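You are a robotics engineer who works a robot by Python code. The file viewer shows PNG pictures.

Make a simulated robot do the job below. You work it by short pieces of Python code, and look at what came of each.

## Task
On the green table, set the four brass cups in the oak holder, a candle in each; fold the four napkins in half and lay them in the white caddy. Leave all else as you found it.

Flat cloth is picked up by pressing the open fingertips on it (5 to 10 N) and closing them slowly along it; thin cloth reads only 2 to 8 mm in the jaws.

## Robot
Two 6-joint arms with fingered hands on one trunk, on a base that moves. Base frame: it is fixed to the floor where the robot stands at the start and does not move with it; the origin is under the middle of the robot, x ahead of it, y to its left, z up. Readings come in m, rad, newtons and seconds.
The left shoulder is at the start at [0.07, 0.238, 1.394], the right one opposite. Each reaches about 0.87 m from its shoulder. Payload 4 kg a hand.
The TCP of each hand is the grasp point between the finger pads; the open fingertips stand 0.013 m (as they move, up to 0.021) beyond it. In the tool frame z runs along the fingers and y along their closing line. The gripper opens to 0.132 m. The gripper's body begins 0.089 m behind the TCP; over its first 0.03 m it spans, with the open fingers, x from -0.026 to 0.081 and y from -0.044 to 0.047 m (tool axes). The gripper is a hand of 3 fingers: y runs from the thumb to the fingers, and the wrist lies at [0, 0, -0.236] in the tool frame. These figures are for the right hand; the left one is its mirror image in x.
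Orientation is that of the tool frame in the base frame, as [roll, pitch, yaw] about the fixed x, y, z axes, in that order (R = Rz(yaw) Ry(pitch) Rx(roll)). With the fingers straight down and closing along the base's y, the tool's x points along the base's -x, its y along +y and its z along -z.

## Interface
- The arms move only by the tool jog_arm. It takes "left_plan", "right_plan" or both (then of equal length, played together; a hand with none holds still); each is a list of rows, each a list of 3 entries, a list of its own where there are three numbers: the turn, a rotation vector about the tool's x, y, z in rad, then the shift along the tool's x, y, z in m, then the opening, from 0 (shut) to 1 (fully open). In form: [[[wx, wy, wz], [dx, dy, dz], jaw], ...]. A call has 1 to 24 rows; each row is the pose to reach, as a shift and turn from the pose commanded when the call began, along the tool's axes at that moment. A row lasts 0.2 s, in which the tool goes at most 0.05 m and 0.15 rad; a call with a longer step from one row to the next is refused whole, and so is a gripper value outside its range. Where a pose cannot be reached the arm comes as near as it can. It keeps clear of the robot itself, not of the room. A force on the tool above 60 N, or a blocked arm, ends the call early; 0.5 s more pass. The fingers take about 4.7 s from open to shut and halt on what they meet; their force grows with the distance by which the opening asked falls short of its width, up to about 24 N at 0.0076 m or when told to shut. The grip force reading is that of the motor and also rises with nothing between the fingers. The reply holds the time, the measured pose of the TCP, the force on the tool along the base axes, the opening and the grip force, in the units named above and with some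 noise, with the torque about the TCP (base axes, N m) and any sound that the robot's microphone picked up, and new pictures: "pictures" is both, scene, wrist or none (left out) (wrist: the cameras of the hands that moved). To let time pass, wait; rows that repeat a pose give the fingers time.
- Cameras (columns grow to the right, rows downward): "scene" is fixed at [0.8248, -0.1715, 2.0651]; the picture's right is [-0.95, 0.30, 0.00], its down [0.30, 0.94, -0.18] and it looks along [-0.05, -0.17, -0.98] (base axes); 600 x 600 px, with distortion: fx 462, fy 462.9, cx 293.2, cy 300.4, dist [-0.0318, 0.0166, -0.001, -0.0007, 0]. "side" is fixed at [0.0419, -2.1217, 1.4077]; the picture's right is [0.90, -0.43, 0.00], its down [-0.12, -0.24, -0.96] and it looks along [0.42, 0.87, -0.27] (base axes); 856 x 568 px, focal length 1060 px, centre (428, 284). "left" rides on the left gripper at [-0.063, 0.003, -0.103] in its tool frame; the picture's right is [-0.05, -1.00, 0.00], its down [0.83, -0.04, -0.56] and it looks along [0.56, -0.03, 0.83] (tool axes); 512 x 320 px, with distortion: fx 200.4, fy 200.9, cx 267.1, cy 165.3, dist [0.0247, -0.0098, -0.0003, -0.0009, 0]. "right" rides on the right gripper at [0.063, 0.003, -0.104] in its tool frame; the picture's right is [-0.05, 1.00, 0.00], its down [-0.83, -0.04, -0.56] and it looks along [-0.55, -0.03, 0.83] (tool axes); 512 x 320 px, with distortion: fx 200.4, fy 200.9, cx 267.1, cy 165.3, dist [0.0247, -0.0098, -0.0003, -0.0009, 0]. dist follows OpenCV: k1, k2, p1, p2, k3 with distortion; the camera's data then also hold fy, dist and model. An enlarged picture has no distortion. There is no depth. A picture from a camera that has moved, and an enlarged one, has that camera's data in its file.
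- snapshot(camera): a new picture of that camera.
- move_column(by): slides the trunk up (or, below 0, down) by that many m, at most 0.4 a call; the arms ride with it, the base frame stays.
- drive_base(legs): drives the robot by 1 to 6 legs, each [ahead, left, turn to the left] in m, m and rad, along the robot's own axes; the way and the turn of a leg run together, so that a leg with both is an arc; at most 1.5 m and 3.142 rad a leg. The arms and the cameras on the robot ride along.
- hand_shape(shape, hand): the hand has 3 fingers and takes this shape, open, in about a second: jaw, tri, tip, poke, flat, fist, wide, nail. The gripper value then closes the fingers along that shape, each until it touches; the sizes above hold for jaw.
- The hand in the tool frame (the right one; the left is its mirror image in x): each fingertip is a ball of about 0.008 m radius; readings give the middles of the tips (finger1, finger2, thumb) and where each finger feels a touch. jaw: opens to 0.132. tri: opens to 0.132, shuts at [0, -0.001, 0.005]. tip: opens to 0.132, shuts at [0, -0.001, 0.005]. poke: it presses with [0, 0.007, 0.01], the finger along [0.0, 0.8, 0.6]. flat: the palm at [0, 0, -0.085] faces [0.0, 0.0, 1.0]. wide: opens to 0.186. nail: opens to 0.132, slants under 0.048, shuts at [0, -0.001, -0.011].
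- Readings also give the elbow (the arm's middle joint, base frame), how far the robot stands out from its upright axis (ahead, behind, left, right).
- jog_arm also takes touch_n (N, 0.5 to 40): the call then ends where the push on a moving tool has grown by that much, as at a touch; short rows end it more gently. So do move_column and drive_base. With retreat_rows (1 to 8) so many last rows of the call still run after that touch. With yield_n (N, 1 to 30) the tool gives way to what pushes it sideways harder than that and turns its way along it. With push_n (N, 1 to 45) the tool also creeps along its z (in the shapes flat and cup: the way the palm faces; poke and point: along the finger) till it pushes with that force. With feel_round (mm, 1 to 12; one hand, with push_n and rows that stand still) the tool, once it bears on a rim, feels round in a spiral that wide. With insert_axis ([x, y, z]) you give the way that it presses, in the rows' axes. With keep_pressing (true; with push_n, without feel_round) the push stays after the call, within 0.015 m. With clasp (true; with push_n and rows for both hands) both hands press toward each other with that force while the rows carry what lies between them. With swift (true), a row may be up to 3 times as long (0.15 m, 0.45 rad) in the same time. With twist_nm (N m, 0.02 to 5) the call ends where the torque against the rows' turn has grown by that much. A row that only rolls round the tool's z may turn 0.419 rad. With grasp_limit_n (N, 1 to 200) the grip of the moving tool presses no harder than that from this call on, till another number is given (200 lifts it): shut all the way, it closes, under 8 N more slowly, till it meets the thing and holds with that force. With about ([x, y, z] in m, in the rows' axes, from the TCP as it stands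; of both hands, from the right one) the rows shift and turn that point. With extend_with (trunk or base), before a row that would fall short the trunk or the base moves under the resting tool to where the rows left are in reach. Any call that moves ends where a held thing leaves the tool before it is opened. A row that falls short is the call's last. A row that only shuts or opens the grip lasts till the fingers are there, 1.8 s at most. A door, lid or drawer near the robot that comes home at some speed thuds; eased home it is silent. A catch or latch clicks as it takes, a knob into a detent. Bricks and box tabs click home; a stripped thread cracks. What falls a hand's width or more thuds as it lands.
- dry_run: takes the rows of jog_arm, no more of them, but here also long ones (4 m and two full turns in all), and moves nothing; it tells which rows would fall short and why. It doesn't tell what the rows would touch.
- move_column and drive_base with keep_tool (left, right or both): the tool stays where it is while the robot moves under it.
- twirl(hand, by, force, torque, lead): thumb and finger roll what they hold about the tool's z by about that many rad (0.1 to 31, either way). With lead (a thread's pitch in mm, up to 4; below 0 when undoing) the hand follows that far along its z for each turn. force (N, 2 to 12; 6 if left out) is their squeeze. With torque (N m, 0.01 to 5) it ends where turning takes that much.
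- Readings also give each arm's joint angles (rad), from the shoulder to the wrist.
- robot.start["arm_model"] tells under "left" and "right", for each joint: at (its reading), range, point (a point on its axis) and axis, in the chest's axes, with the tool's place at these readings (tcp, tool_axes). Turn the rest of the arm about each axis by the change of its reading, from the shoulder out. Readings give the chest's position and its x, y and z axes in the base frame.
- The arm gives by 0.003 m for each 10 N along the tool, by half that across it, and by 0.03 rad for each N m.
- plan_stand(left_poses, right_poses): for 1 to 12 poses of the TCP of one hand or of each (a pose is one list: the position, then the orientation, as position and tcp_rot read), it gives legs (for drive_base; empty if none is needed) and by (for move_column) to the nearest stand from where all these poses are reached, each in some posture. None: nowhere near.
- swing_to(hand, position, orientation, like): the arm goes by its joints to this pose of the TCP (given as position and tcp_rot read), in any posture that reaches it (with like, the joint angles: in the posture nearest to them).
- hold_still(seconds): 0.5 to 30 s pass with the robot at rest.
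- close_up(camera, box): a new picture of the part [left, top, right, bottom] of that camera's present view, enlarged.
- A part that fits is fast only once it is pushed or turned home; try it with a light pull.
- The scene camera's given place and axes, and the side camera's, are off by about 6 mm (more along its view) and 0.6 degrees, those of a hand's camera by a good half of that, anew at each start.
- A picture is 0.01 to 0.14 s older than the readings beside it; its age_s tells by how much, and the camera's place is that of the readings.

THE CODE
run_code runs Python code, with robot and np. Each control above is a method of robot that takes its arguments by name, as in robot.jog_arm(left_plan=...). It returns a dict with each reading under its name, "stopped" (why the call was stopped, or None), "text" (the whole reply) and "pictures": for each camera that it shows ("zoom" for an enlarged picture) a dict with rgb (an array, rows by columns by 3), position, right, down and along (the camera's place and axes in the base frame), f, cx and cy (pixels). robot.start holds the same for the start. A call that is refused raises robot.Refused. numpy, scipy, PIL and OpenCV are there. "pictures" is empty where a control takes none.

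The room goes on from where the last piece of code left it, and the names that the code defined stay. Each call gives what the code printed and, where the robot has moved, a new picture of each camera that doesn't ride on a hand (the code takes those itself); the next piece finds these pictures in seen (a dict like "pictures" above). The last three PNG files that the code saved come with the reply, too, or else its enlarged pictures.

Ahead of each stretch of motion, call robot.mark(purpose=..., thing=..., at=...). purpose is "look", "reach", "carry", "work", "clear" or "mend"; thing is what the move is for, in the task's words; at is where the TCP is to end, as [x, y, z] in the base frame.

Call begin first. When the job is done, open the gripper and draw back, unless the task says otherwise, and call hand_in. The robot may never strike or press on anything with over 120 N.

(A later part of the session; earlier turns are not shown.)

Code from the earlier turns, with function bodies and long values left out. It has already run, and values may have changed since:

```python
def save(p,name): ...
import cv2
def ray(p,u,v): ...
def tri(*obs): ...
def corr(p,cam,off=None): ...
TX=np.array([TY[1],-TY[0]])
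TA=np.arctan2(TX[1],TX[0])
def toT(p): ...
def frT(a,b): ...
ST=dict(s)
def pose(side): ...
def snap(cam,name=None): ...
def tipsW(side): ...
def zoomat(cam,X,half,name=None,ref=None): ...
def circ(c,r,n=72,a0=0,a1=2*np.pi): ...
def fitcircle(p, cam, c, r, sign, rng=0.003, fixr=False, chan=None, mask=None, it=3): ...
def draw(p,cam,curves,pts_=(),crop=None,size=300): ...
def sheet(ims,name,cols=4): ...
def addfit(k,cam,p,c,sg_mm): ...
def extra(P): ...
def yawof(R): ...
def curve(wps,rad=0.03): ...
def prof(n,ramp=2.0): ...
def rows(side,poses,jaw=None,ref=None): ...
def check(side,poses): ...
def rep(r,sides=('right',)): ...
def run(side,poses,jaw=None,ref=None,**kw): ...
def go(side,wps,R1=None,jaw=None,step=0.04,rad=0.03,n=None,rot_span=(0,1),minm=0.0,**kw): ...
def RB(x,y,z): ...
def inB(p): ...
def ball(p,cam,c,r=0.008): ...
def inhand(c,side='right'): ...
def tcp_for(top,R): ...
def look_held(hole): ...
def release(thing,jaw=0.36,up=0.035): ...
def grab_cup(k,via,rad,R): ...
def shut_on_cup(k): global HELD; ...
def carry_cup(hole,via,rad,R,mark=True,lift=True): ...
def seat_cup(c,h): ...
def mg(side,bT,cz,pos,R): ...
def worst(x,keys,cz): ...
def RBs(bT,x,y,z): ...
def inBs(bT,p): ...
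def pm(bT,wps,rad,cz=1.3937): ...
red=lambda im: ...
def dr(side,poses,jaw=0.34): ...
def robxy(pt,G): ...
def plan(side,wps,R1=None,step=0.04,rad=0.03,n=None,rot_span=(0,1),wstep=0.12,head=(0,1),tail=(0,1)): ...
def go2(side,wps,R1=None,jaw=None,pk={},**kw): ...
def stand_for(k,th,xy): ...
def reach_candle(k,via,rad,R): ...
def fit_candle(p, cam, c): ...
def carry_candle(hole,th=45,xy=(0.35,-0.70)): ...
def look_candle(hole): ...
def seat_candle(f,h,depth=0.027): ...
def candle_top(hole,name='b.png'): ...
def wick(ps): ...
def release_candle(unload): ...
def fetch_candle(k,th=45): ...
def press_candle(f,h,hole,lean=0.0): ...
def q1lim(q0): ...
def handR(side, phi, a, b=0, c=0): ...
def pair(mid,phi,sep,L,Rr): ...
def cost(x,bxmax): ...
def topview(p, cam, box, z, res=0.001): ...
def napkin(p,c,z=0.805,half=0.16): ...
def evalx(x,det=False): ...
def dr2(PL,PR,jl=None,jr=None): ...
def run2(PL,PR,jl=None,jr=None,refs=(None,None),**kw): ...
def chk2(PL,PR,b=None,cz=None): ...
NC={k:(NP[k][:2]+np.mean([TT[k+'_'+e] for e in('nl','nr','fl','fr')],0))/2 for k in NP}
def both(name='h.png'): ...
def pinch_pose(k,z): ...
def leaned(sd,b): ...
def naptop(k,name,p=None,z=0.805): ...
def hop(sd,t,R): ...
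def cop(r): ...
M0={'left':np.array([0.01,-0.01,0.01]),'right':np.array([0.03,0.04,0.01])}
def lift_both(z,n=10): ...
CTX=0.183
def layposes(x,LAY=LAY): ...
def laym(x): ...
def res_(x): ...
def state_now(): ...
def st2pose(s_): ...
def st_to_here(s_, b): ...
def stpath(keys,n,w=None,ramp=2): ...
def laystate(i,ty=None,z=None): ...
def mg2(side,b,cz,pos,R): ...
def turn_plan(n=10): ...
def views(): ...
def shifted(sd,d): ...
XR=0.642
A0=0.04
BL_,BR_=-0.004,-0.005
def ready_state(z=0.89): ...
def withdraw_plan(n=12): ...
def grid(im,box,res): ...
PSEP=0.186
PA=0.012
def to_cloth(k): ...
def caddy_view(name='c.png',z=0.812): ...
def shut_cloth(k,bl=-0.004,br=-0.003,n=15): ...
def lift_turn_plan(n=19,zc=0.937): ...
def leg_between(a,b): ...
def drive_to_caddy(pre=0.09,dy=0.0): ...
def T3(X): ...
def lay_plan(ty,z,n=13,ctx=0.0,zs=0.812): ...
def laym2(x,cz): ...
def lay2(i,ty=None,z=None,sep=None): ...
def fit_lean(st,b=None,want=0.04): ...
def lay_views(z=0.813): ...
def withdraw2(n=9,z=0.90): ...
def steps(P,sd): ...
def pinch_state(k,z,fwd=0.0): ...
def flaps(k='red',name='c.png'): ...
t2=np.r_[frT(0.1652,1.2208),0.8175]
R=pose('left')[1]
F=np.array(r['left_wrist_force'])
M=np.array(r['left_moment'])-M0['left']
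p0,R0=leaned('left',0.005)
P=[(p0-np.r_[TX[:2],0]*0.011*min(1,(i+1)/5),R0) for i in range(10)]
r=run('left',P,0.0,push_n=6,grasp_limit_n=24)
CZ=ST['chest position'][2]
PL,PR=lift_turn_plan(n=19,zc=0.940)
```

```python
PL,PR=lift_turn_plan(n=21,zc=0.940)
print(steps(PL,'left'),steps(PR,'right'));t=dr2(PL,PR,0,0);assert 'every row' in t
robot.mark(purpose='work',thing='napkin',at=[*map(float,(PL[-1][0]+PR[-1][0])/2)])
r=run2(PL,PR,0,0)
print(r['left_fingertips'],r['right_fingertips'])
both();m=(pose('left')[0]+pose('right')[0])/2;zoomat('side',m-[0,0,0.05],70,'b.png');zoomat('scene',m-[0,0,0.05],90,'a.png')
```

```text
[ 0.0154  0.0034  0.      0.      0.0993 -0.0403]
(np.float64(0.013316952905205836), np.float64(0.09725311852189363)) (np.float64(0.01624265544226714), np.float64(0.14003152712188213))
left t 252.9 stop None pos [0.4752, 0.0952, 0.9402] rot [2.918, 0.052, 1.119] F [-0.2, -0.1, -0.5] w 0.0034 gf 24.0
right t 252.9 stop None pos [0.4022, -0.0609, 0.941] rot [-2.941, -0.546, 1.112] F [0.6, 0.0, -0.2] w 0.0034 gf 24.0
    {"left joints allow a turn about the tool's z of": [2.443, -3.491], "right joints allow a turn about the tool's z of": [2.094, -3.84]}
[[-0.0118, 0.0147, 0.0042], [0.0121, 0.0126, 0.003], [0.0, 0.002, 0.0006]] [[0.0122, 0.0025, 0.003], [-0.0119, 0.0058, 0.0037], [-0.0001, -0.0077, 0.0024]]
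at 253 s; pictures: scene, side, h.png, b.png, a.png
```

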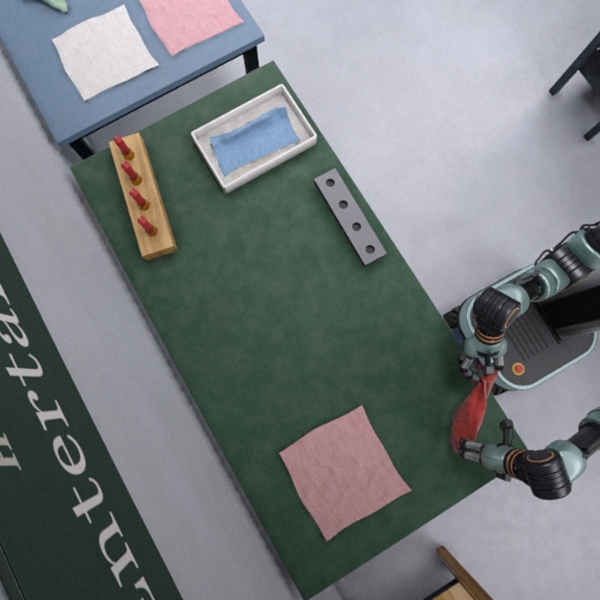

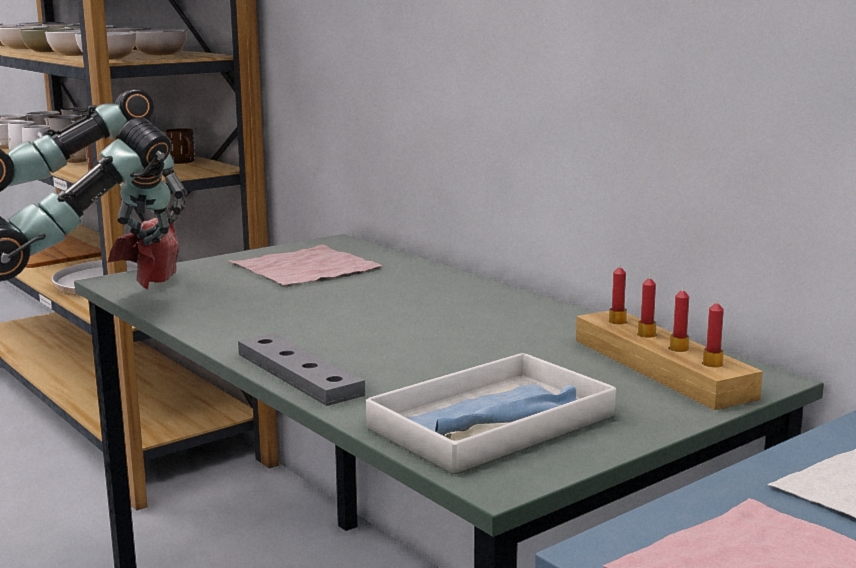

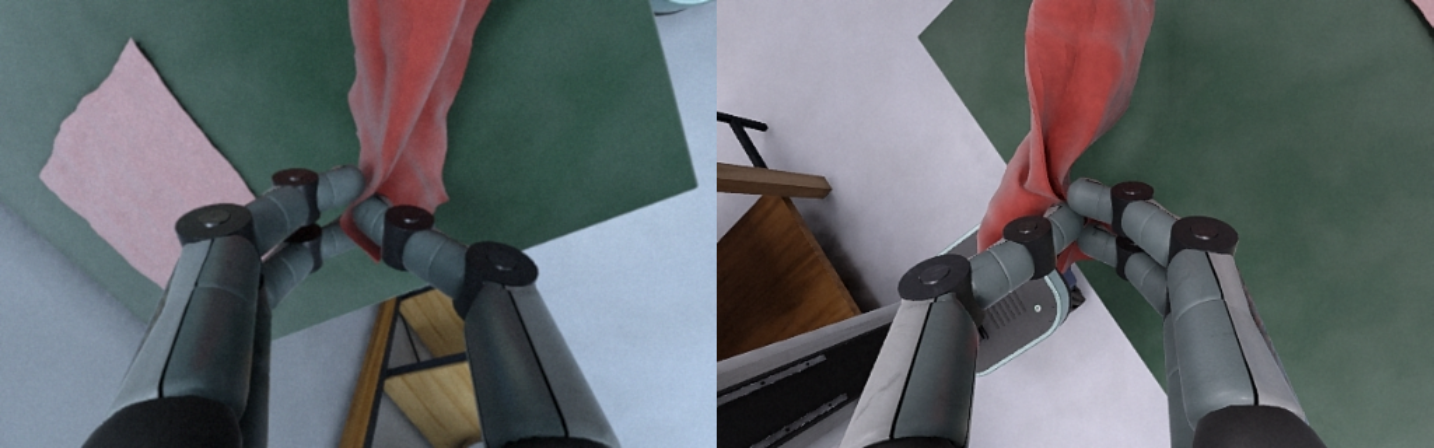

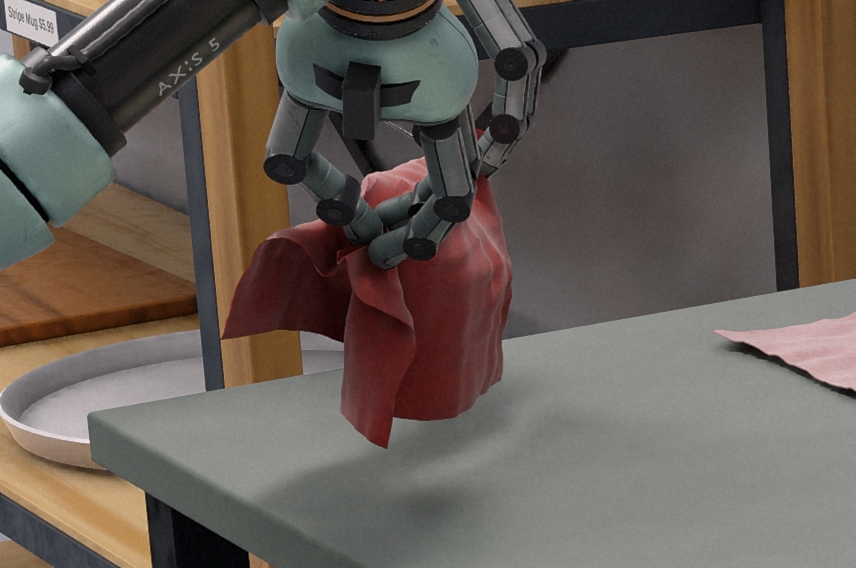

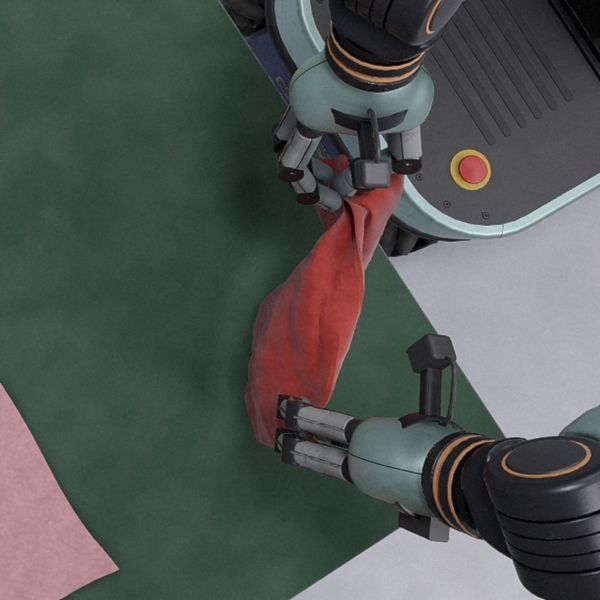

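```python
robot.mark(purpose='carry',thing='napkin',at=[*map(float,frT(CTX,0.17)),0.84])
r=drive_to_caddy(pre=0.09,dy=0)
views()
```

```text
drive None [ -0.1794   0.7344 -53.6548]
left t 257.6 stop None pos [0.7979, -0.8095, 0.9406] rot [2.913, 0.056, 0.225] F [-0.4, 0.0, -0.1] w 0.0034 gf 23.5
right t 257.6 stop None pos [0.6305, -0.8499, 0.9416] rot [-2.942, -0.548, 0.22] F [0.5, -0.4, -0.3] w 0.0034 gf 24.0
[0.1828 0.2623] [ 0.9411 -1.334   0.1722  0.0587 -0.2279 -0.0121  0.5508  0.1908 -0.0146] -1.3433439575567963
at 259 s; pictures: scene, side, h.png, b.png, a.png
```

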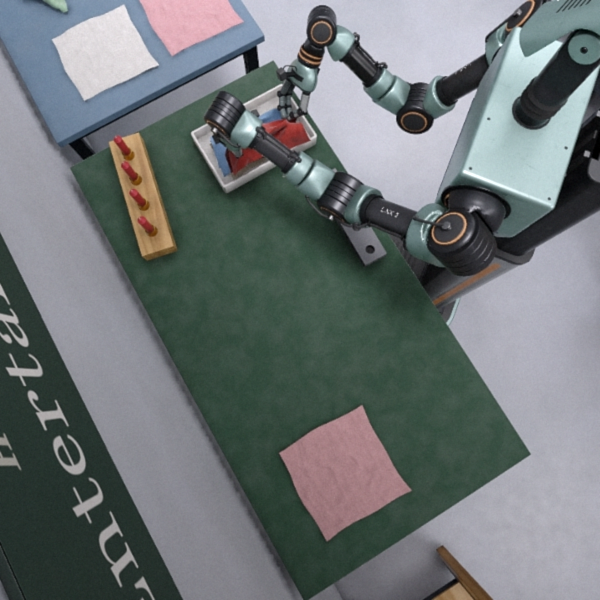

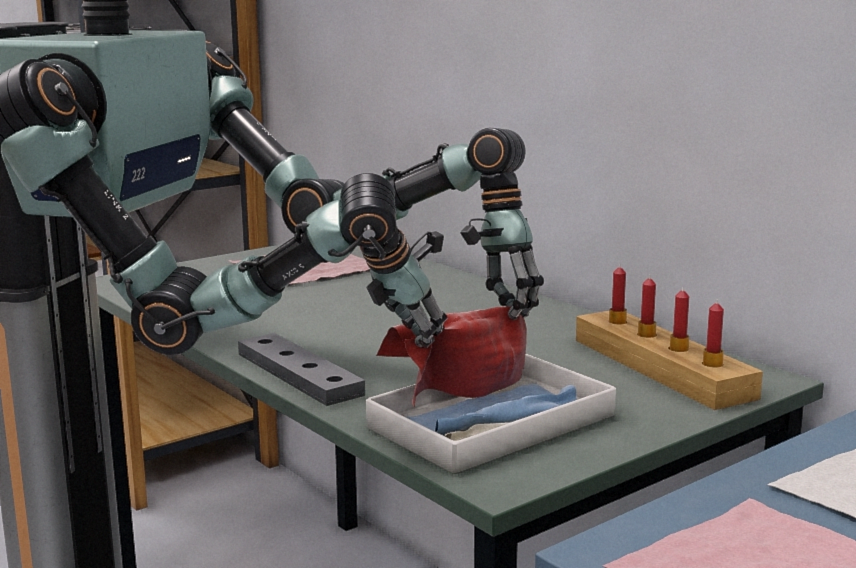

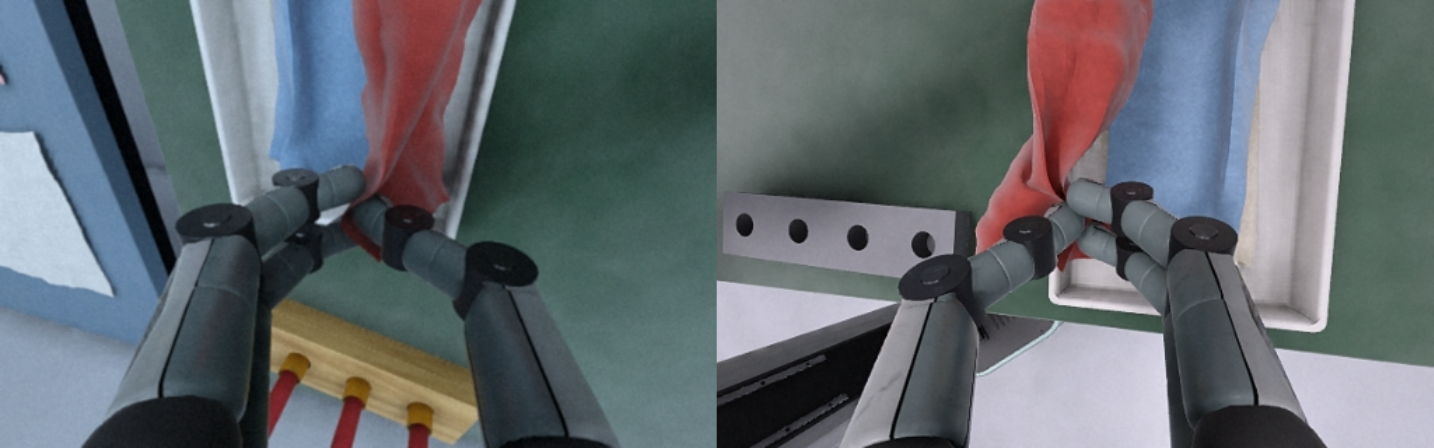

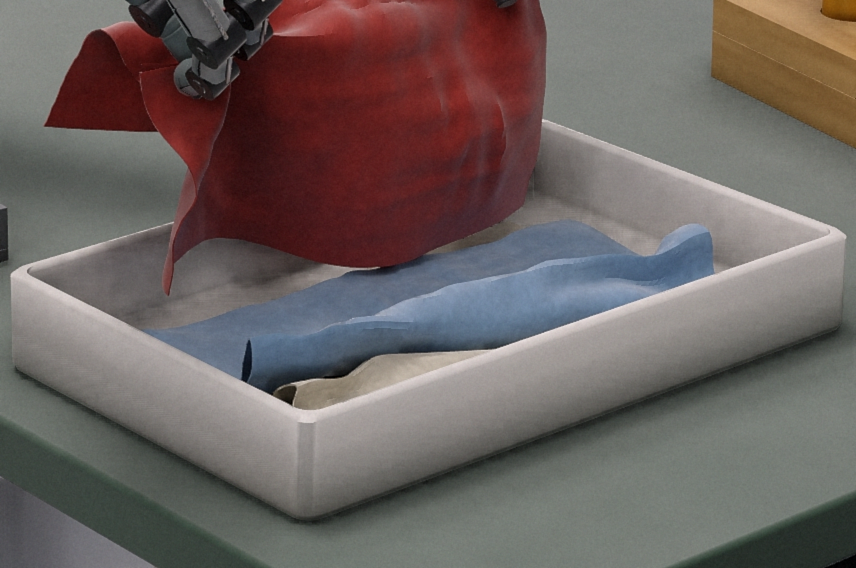

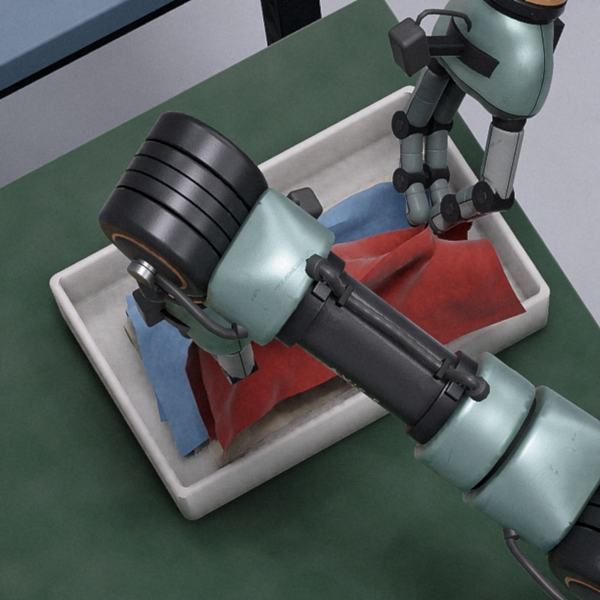

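```python
q=zoomat('side',np.r_[frT(CTX,0.21),0.84],85,'b.png');qc=corr(q,'side')
def rayT(p,u,v):
    d=np.array(p['along'])+np.array(p['right'])*(u-p['cx'])/p['f']+np.array(p['down'])*(v-p['cy'])/p['f'];return np.array(p['position']),d
pL=snap('left');pR=snap('right');pS=zoomat('scene',np.r_[frT(CTX,0.24),0.85],60,'a.png')
save(cv2.resize(np.hstack([pL['rgb'],pR['rgb']]),None,fx=1.8,fy=1.8),'h.png')
```

```text
at 259 s; pictures: b.png, a.png, h.png
```

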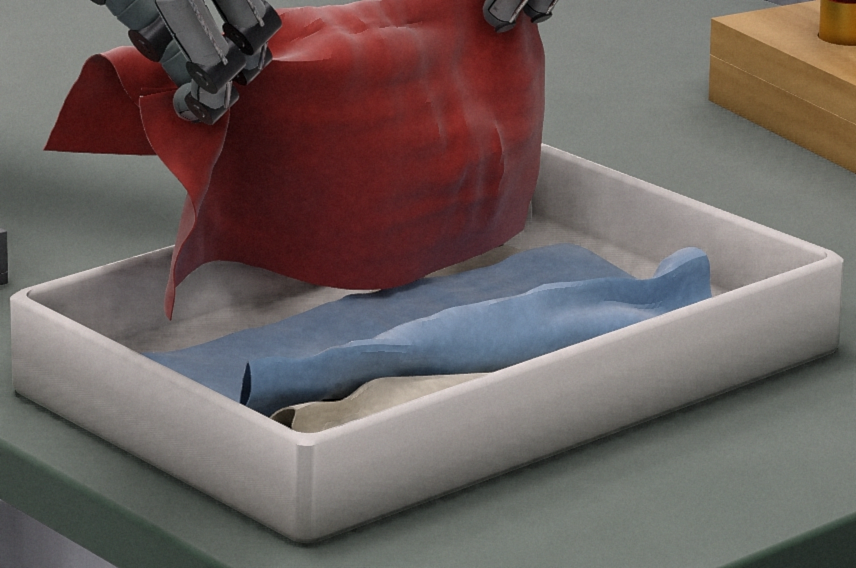

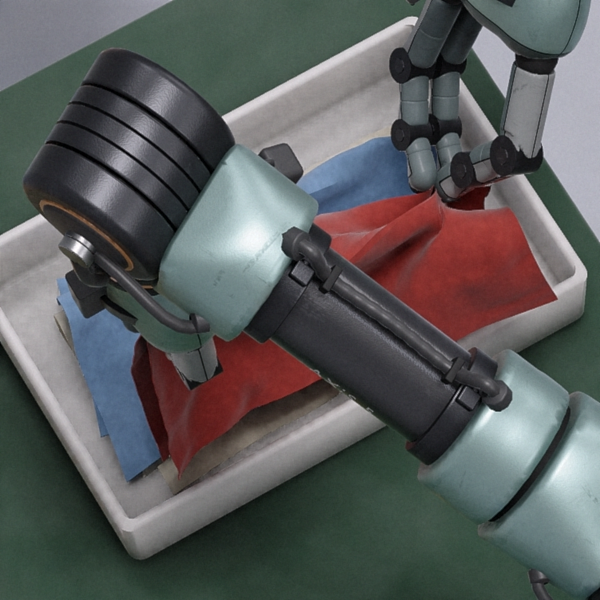

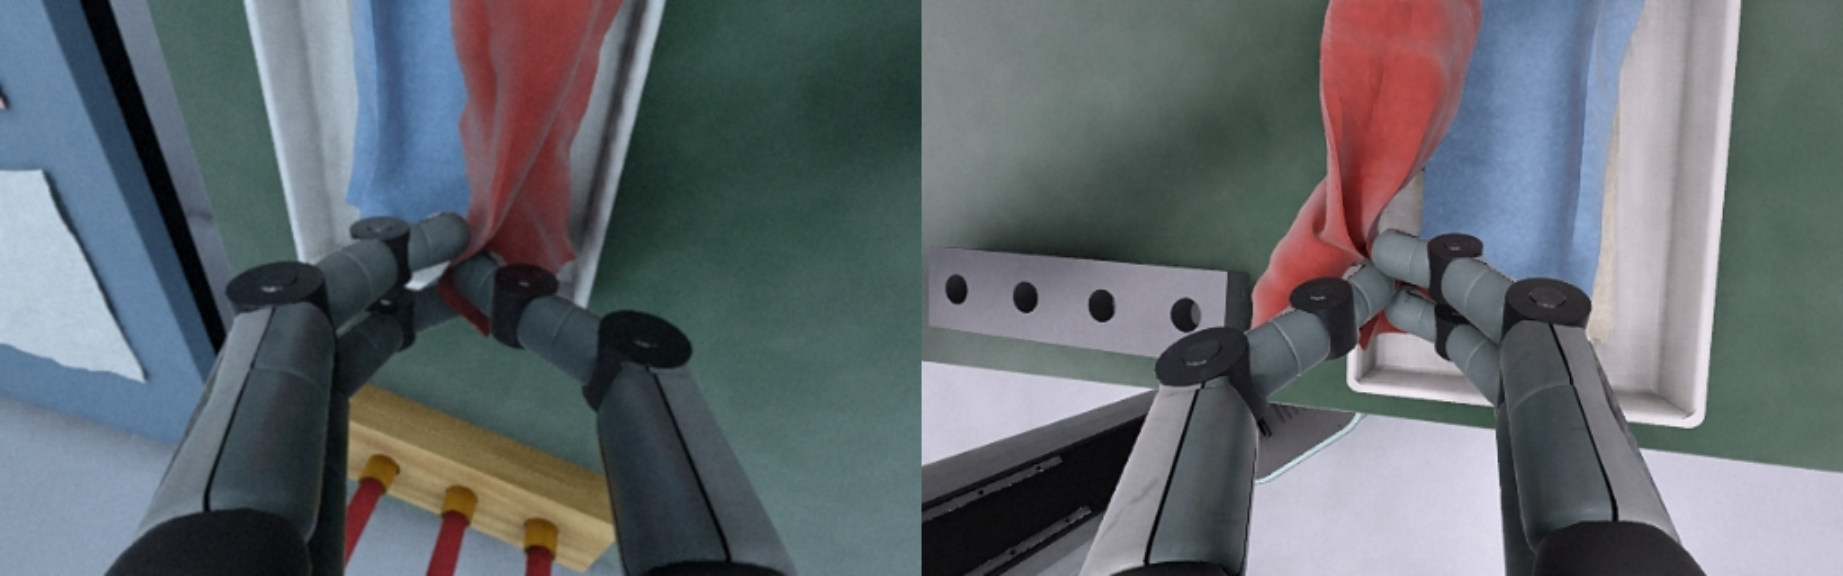

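```python
def along_ray(p,u,v,zs):
    o,d=ray(p,u,v);return [np.r_[toT(o+d*(z-o[2])/d[2]),z].round(3).tolist() for z in zs]
sc=corr(pS,'scene');rc=corr(pR,'right');lc=corr(pL,'left')
print('R lower corner',along_ray(qc,171,320,[0.825,0.83,0.835,0.84,0.85]))
print('hem 215',along_ray(qc,215,262,[0.825,0.83,0.835,0.84,0.85]))
print('hem mid',along_ray(qc,380,289,[0.82,0.825,0.83,0.835,0.84]))
print('hem L',along_ray(qc,520,232,[0.82,0.825,0.83,0.835,0.84]))
X,e=tri((qc,44,150),(sc,556,298));print('upper R corner',toT(X),X[2],e)
print('scene upper L corner',along_ray(sc,178,480,[0.83,0.84,0.85]))
print('left cam',along_ray(lc,575/1.8,262/1.8,[0.83,0.84,0.85]))
print('left cam front',along_ray(lc,460/1.8,125/1.8,[0.83,0.84,0.86,0.88]))
print('right cam front',along_ray(rc,(1482-921.6)/1.8,10/1.8,[0.83,0.84,0.86,0.88]))
print('right cam corner',along_ray(rc,(1367-921.6)/1.8,349/1.8,[0.83,0.84,0.86,0.88]))
```

```text
R lower corner [[0.095, 0.279, 0.825], [0.088, 0.27, 0.83], [0.081, 0.26, 0.835], [0.073, 0.25, 0.84], [0.058, 0.231, 0.85]]
hem 215 [[0.153, 0.321, 0.825], [0.145, 0.311, 0.83], [0.137, 0.301, 0.835], [0.129, 0.291, 0.84], [0.113, 0.271, 0.85]]
hem mid [[0.197, 0.259, 0.82], [0.189, 0.249, 0.825], [0.181, 0.24, 0.83], [0.173, 0.23, 0.835], [0.164, 0.221, 0.84]]
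hem L [[0.294, 0.271, 0.82], [0.285, 0.262, 0.825], [0.276, 0.252, 0.83], [0.267, 0.243, 0.835], [0.258, 0.233, 0.84]]
upper R corner [0.0683 0.3326] 0.8943325671001494 [0.0005016615131189563, 0.0005016615131189251]
scene upper L corner [[0.294, 0.288, 0.83], [0.295, 0.293, 0.84], [0.296, 0.298, 0.85]]
left cam [[0.306, 0.3, 0.83], [0.302, 0.299, 0.84], [0.297, 0.298, 0.85]]
left cam front [[0.235, 0.223, 0.83], [0.234, 0.226, 0.84], [0.232, 0.231, 0.86], [0.23, 0.237, 0.88]]
right cam front [[0.263, 0.238, 0.83], [0.256, 0.238, 0.84], [0.242, 0.237, 0.86], [0.228, 0.237, 0.88]]
right cam corner [[0.051, 0.302, 0.83], [0.053, 0.299, 0.84], [0.057, 0.293, 0.86], [0.061, 0.287, 0.88]]
at 259 s; pictures: none, as the robot has not moved
```

```python
def lay_plan3(pts,n=16,ctx=-0.003,dsep=0.0,w=None,want=0.03):
    s0=state_now();sep=s0[4]+dsep;A=[laystate(i) for i in range(3)];K=[s0]
    for ty_,z_ in pts:
        u=np.interp(ty_,[0.172,0.243,0.268],[2,1,0]);i=min(int(u),1);x=A[i]*(i+1-u)+A[i+1]*(u-i)
        x[:2]=frT(CTX+ctx,ty_);x[2]=z_;x[4]=sep;x=fit_lean(x,want=want);K.append(x);print(ty_,z_,x[5:].round(2))
    return stpath(K,n,w=w)
PL,PR=lay_plan3([(0.292,0.938),(0.272,0.925),(0.24,0.903),(0.205,0.877),(0.176,0.854),(0.167,0.842)],n=18,dsep=0.001,w=[0.04,0.03,0.04,0.044,0.037,0.018])
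chk2(PL,PR);print(steps(PL,'left'),steps(PR,'right'));print(dr2(PL,PR,0,0))
for a,b in zip(PL,PR): m=(a[0]+b[0])/2;print(toT(m),m[2].round(3))
```

```text
0.292 0.938 [ 0.05 -0.23  0.    0.62  0.3   0.  ]
0.272 0.925 [ 0.05 -0.23  0.    0.56  0.23  0.  ]
0.24 0.903 [ 0.05 -0.29  0.    0.42  0.15  0.  ]
0.205 0.877 [ 0.03 -0.36  0.    0.37  0.08  0.  ]
0.176 0.854 [ 0.01 -0.42  0.    0.32  0.02  0.  ]
0.167 0.842 [ 0.01 -0.43  0.    0.32  0.01  0.  ]
left [0.06 0.06 0.05 0.05 0.05 0.05 0.05 0.05 0.05 0.05 0.05 0.05 0.06 0.06
 0.07 0.08 0.09 0.09]
right [0.03 0.03 0.03 0.03 0.03 0.03 0.03 0.03 0.03 0.04 0.05 0.07 0.09 0.1
 0.12 0.14 0.15 0.15]
(np.float64(0.013551456125422145), np.float64(0.02561463571960454)) (np.float64(0.013551456125422145), np.float64(0.062220931396679766))
every row is in reach
left fingertips at the last pose, as now bent (base frame): [[0.81, -0.92, 0.843], [0.833, -0.914, 0.844], [0.819, -0.906, 0.841]]
right fingertips at the last pose, as now bent (base frame): [[0.661, -0.943, 0.843], [0.64, -0.95, 0.834], [0.648, -0.936, 0.84]]
[0.1823 0.2687] 0.941
[0.1815 0.2789] 0.941
[0.1804 0.2886] 0.94
[0.18  0.292] 0.938
[0.18   0.2869] 0.934
[0.18   0.2757] 0.927
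[0.18   0.2657] 0.921
[0.18   0.2552] 0.914
[0.18   0.2444] 0.906
[0.18  0.234] 0.899
[0.18   0.2235] 0.891
[0.18   0.2132] 0.883
[0.18   0.2028] 0.875
[0.18   0.1918] 0.867
[0.18   0.1814] 0.859
[0.18   0.1732] 0.851
[0.18   0.1689] 0.845
[0.18  0.167] 0.842
at 259 s; pictures: scene, side
```

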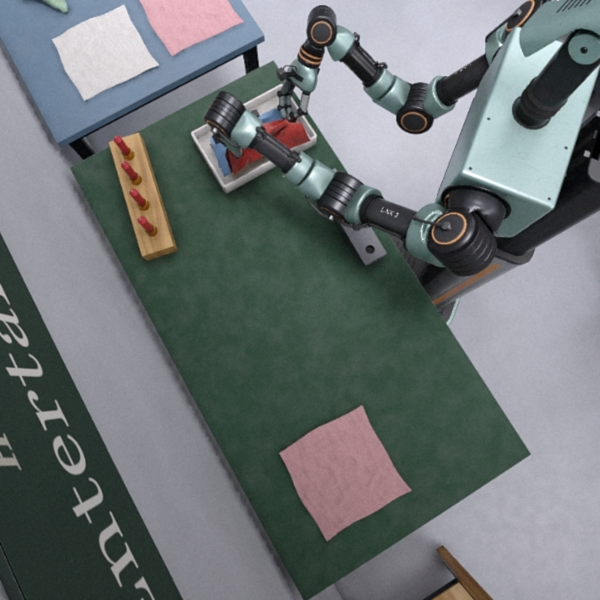

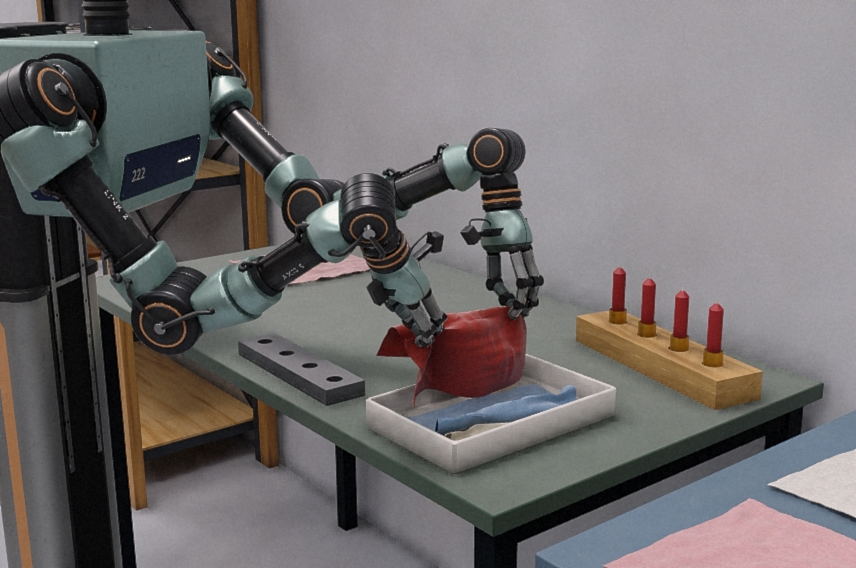

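```python
PL,PR=lay_plan3([(0.292,0.938),(0.272,0.925),(0.24,0.903),(0.206,0.877),(0.178,0.854),(0.169,0.843)],n=18,ctx=0.0,dsep=0.002,w=[0.04,0.03,0.04,0.044,0.037,0.018])
t=dr2(PL,PR,0,0);assert 'every row' in t
r=run2(PL,PR,0,0)
both();lay_views(0.82)
```

```text
0.292 0.938 [ 0.05 -0.23  0.    0.61  0.31  0.  ]
0.272 0.925 [ 0.05 -0.23  0.    0.56  0.24  0.  ]
0.24 0.903 [ 0.05 -0.29  0.    0.42  0.15  0.  ]
0.206 0.877 [ 0.03 -0.36  0.    0.37  0.08  0.  ]
0.178 0.854 [ 0.01 -0.42  0.    0.33  0.02  0.  ]
0.169 0.843 [ 0.01 -0.43  0.    0.32  0.01  0.  ]
left t 262.9 stop None pos [0.8213, -0.902, 0.8427] rot [2.716, 0.01, 0.225] F [-0.3, -0.1, -0.6] w 0.0034 gf 24.4
right t 262.9 stop None pos [0.6505, -0.9406, 0.8427] rot [-3.131, -0.321, 0.225] F [0.0, -0.2, 0.2] w 0.0034 gf 24.2
    {"left joints allow a turn about the tool's z of": [2.443, -3.491], "right joints allow a turn about the tool's z of": [2.269, -3.665]}
at 263 s; pictures: scene, side, a.png, c.png, b.png
```

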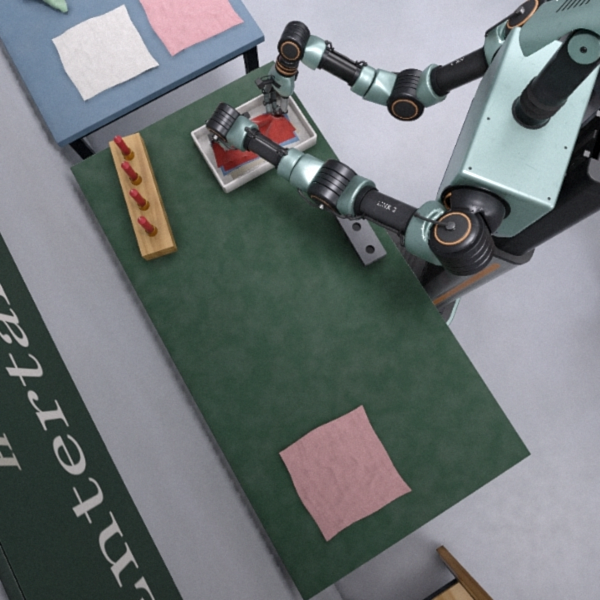

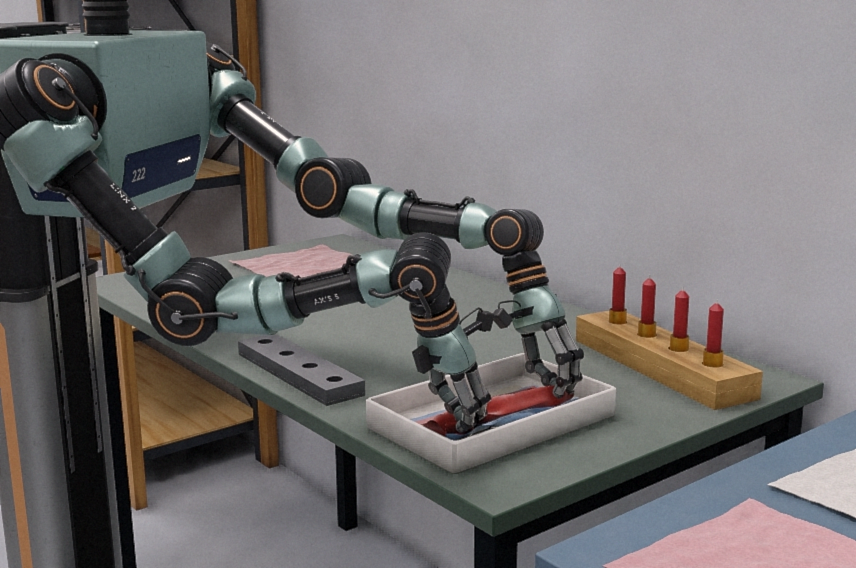

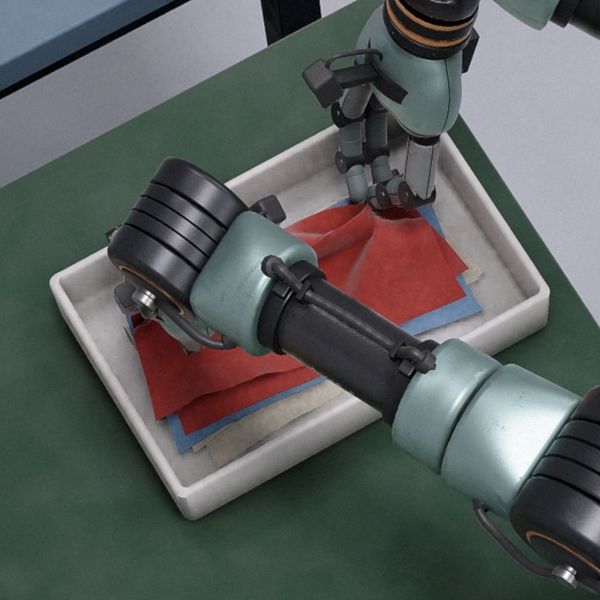

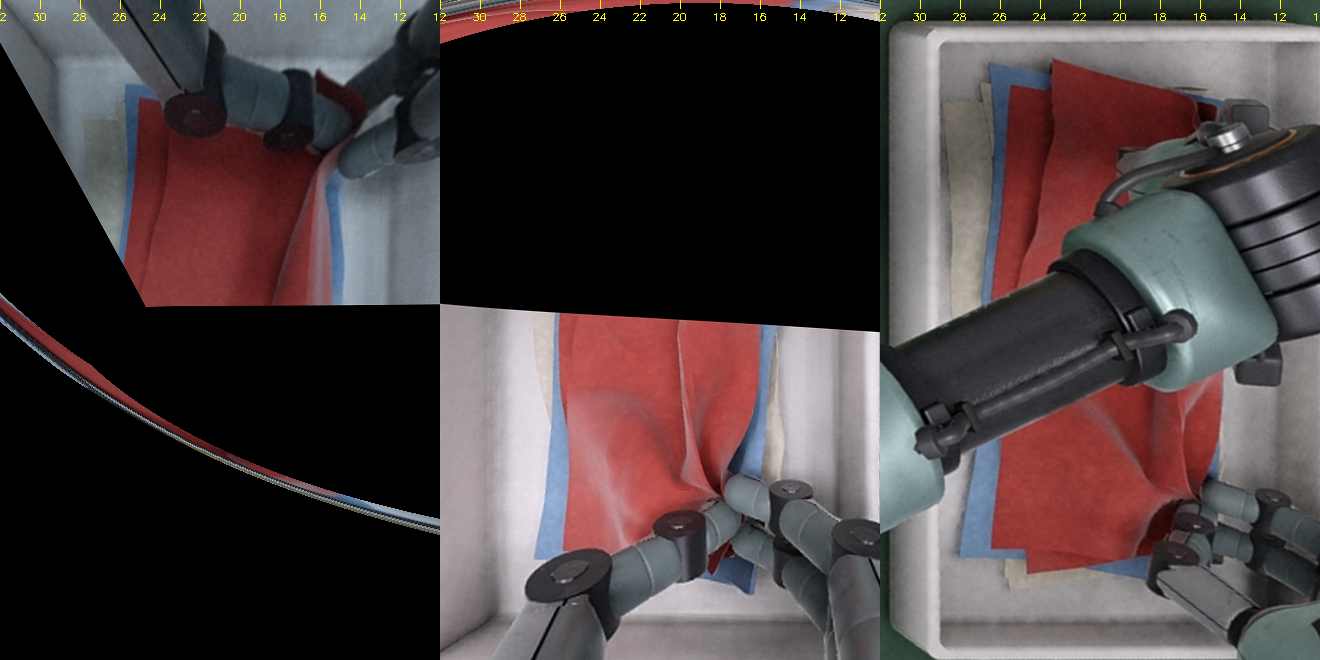

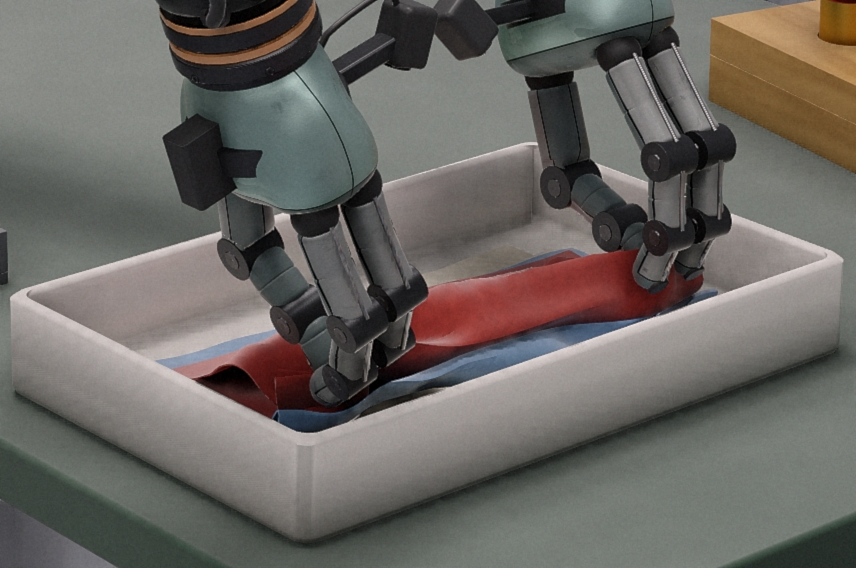

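```python
robot.mark(purpose='clear',thing='napkin',at=[*map(float,frT(CTX,0.2)),0.9])
r=run2([pose('left')],[pose('right')],0.2,0.2)
both();lay_views(0.825)
```

```text
left t 264.1 stop None pos [0.8208, -0.9019, 0.8422] rot [2.716, 0.01, 0.225] F [0.0, 0.0, -0.8] w 0.027 gf 0.1
right t 264.1 stop None pos [0.6503, -0.9403, 0.8428] rot [-3.131, -0.321, 0.225] F [-0.1, -0.3, 0.0] w 0.0262 gf 0.0
    {'left_mean force': [-0.09, 0.07, -0.68], 'right_mean force': [-0.08, -0.22, 0.06], "left joints allow a turn about the tool's z of": [2.443, -3.491], "right joints allow a turn about the tool's z of": [2.269, -3.665]}
at 264 s; pictures: scene, side, a.png, c.png, b.png
```

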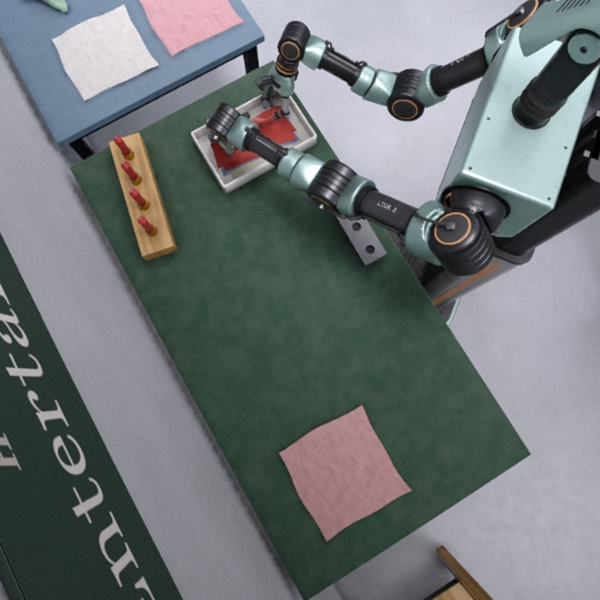

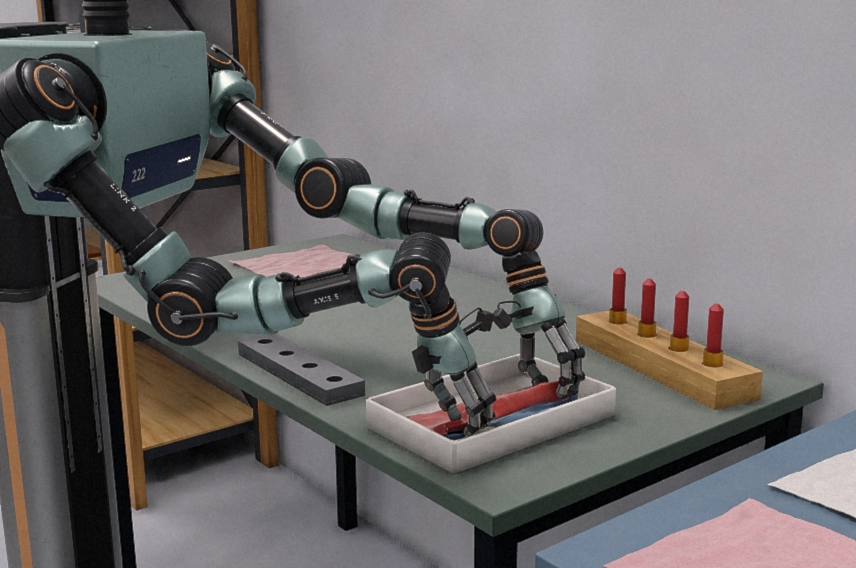

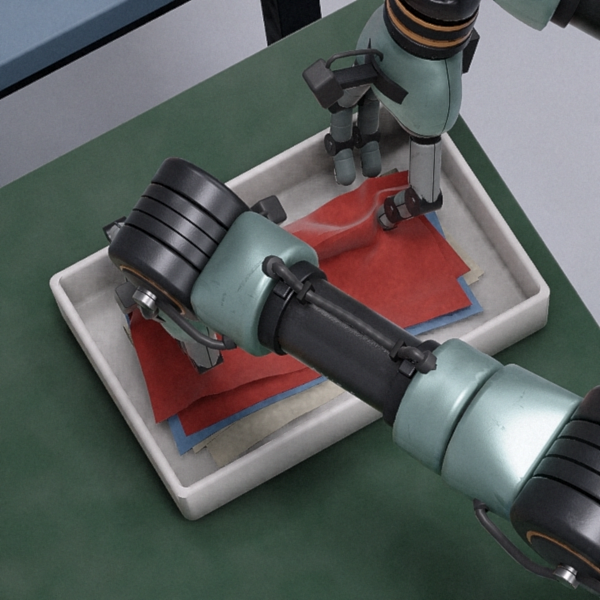

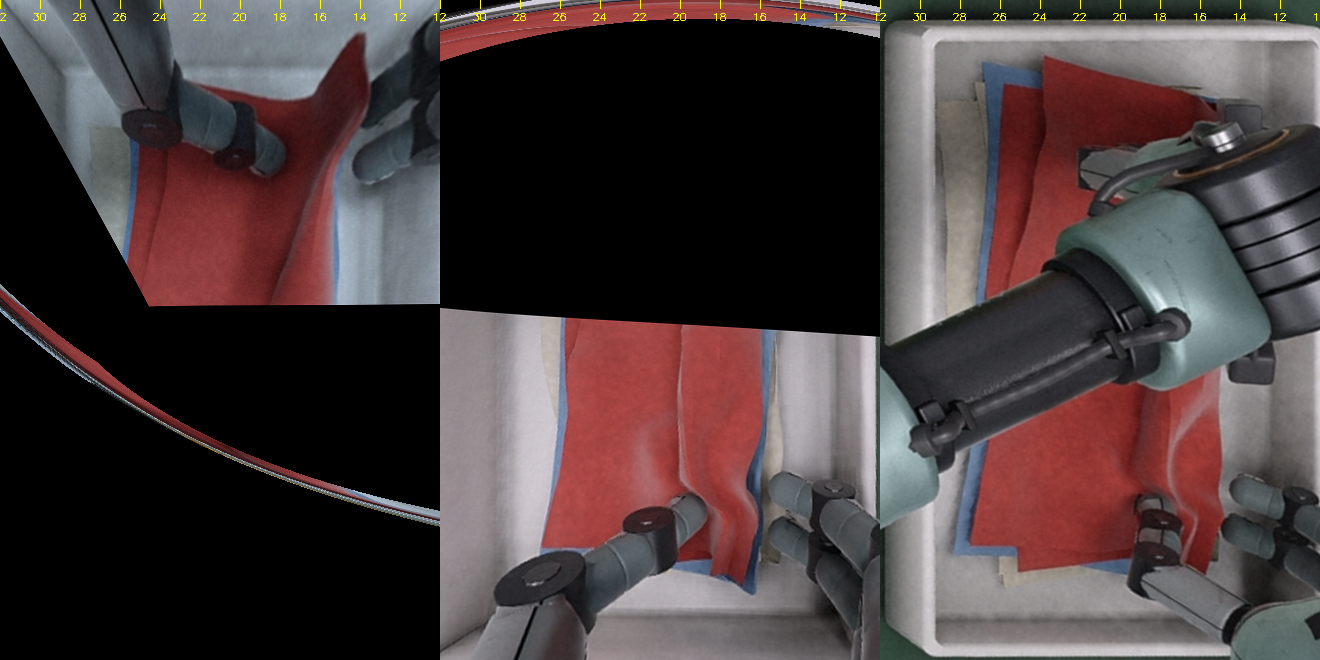

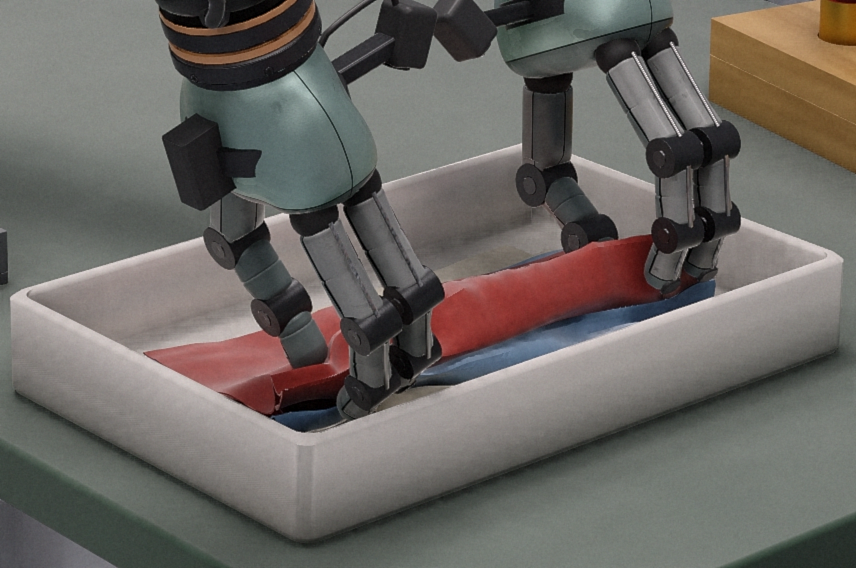

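```python
for sd in('left','right'):
    p,R=pose(sd);print(sd,[np.r_[toT(p+R@np.array(t)),(p+R@np.array(t))[2]].round(3).tolist() for t in ST[sd+'_fingertips']])
pL,pR=both()
q=zoomat('side',np.r_[frT(CTX,0.17),0.84],60,'b.png');qc=corr(q,'side')
```

```text
left [[0.258, 0.146, 0.846], [0.283, 0.147, 0.846], [0.27, 0.187, 0.829]]
right [[0.109, 0.147, 0.842], [0.086, 0.147, 0.834], [0.097, 0.191, 0.839]]
at 264 s; pictures: h.png, b.png
```

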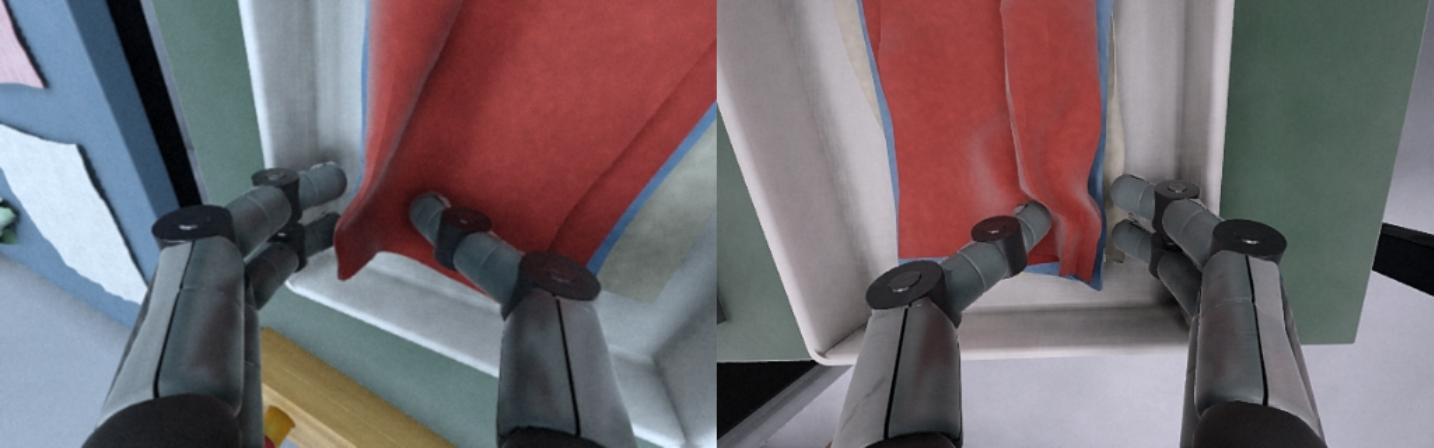

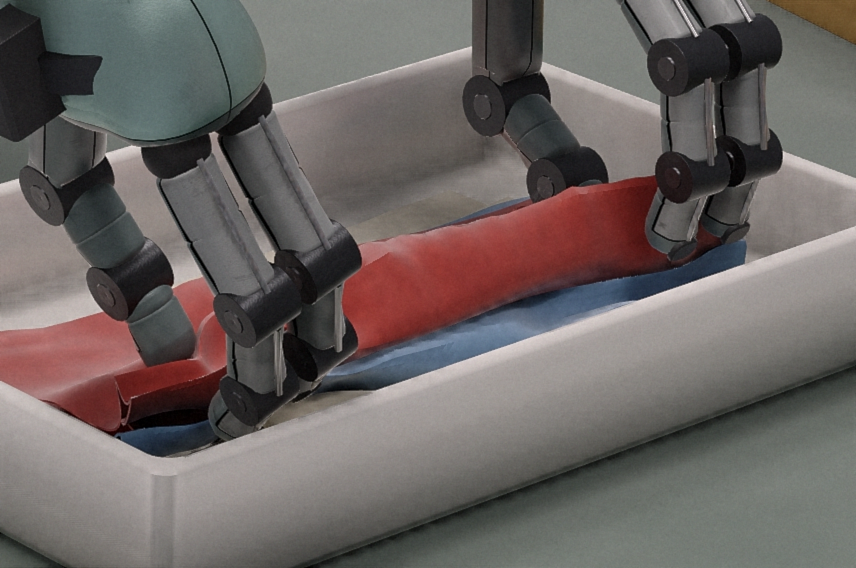

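```python
LEG=np.array([[0.015,1.30],[0.06,1.30],[0.015,1.34],[0.06,1.34]])
def legclear(bx,by,th,fr=0.26,hw=0.215,rc_=0.07):
    c,s_=np.cos(th),np.sin(th);D=LEG-[bx,by];x=D@[c,s_];y=D@[-s_,c]
    q=np.c_[np.abs(x)-(fr-rc_),np.abs(y)-(hw-rc_)];return (np.linalg.norm(np.maximum(q,0),axis=1)+np.minimum(q.max(1),0)-rc_).min()
def wb(bx,by,th): return np.r_[frT(bx,by),TA+th]
def pinkm(bx,by,th,cz,z=0.812,sep=0.18):
    s_=pinch_state('pink',z);s_[4]=sep;P=st2pose(s_);return [round(float(mg2(sd,wb(bx,by,th),cz,*P[sd])[0]),3) for sd in P]
print(PA,BL_,BR_,A0,XR,PSEP,CZ)
for by in (0.98,1.0,1.02,1.04):
    for d in (0,4,8,12,16):
        print(by,d,'leg %.3f'%legclear(-0.175,by,np.radians(d)),pinkm(-0.175,by,np.radians(d),CZ),pinkm(-0.175,by,np.radians(d),CZ,z=0.89),pinkm(-0.175,by,np.radians(d),1.24))
p=zoomat('scene',np.r_[frT(*NC['pink']),0.81],80);ZP=p
im=naptop('pink',None,p);save(im,'a.png');print(NC)
```

```text
0.012 -0.004 -0.005 0.04 0.642 0.186 1.2617
0.98 0 leg 0.105 [0.292, -0.454] [0.08, -0.319] [0.233, -0.412]
0.98 4 leg 0.092 [0.218, -0.258] [0.134, -0.174] [0.255, -0.215]
0.98 8 leg 0.082 [0.117, -0.063] [0.202, -0.121] [0.167, -0.086]
0.98 12 leg 0.073 [0.011, -0.01] [0.156, -0.048] [0.052, -0.024]
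0.98 16 leg 0.067 [-0.098, 0.057] [0.039, 0.035] [-0.053, 0.047]
1.0 0 leg 0.085 [0.292, -0.357] [0.08, -0.219] [0.233, -0.315]
1.0 4 leg 0.072 [0.218, -0.16] [0.136, -0.16] [0.254, -0.116]
1.0 8 leg 0.062 [0.115, -0.049] [0.204, -0.095] [0.165, -0.066]
1.0 12 leg 0.054 [0.009, 0.013] [0.128, -0.016] [0.051, 0.0]
1.0 16 leg 0.048 [-0.148, 0.087] [-0.004, 0.072] [-0.103, 0.079]
1.02 0 leg 0.065 [0.289, -0.262] [0.083, -0.19] [0.236, -0.219]
1.02 4 leg 0.053 [0.213, -0.078] [0.14, -0.136] [0.247, -0.101]
1.02 8 leg 0.042 [0.108, -0.025] [0.151, -0.064] [0.16, -0.04]
1.02 12 leg 0.034 [-0.0, 0.041] [0.078, 0.019] [0.045, 0.031]
1.02 16 leg 0.030 [-0.202, 0.123] [-0.06, 0.047] [-0.158, 0.117]
1.04 0 leg 0.045 [0.284, -0.169] [0.088, -0.17] [0.242, -0.125]
1.04 4 leg 0.033 [0.203, -0.058] [0.147, -0.106] [0.195, -0.076]
1.04 8 leg 0.023 [0.095, 0.002] [0.099, -0.028] [0.12, -0.01]
1.04 12 leg 0.016 [-0.059, 0.076] [0.031, 0.06] [-0.013, 0.068]
1.04 16 leg 0.013 [-0.259, 0.163] [-0.119, 0.023] [-0.216, 0.16]
{'pink': array([0.448 , 1.1354]), 'blue': array([0.447 , 0.8451]), 'red': array([0.1573, 1.1361]), 'cream': array([0.1567, 0.8455])}
at 264 s; pictures: a.png
```

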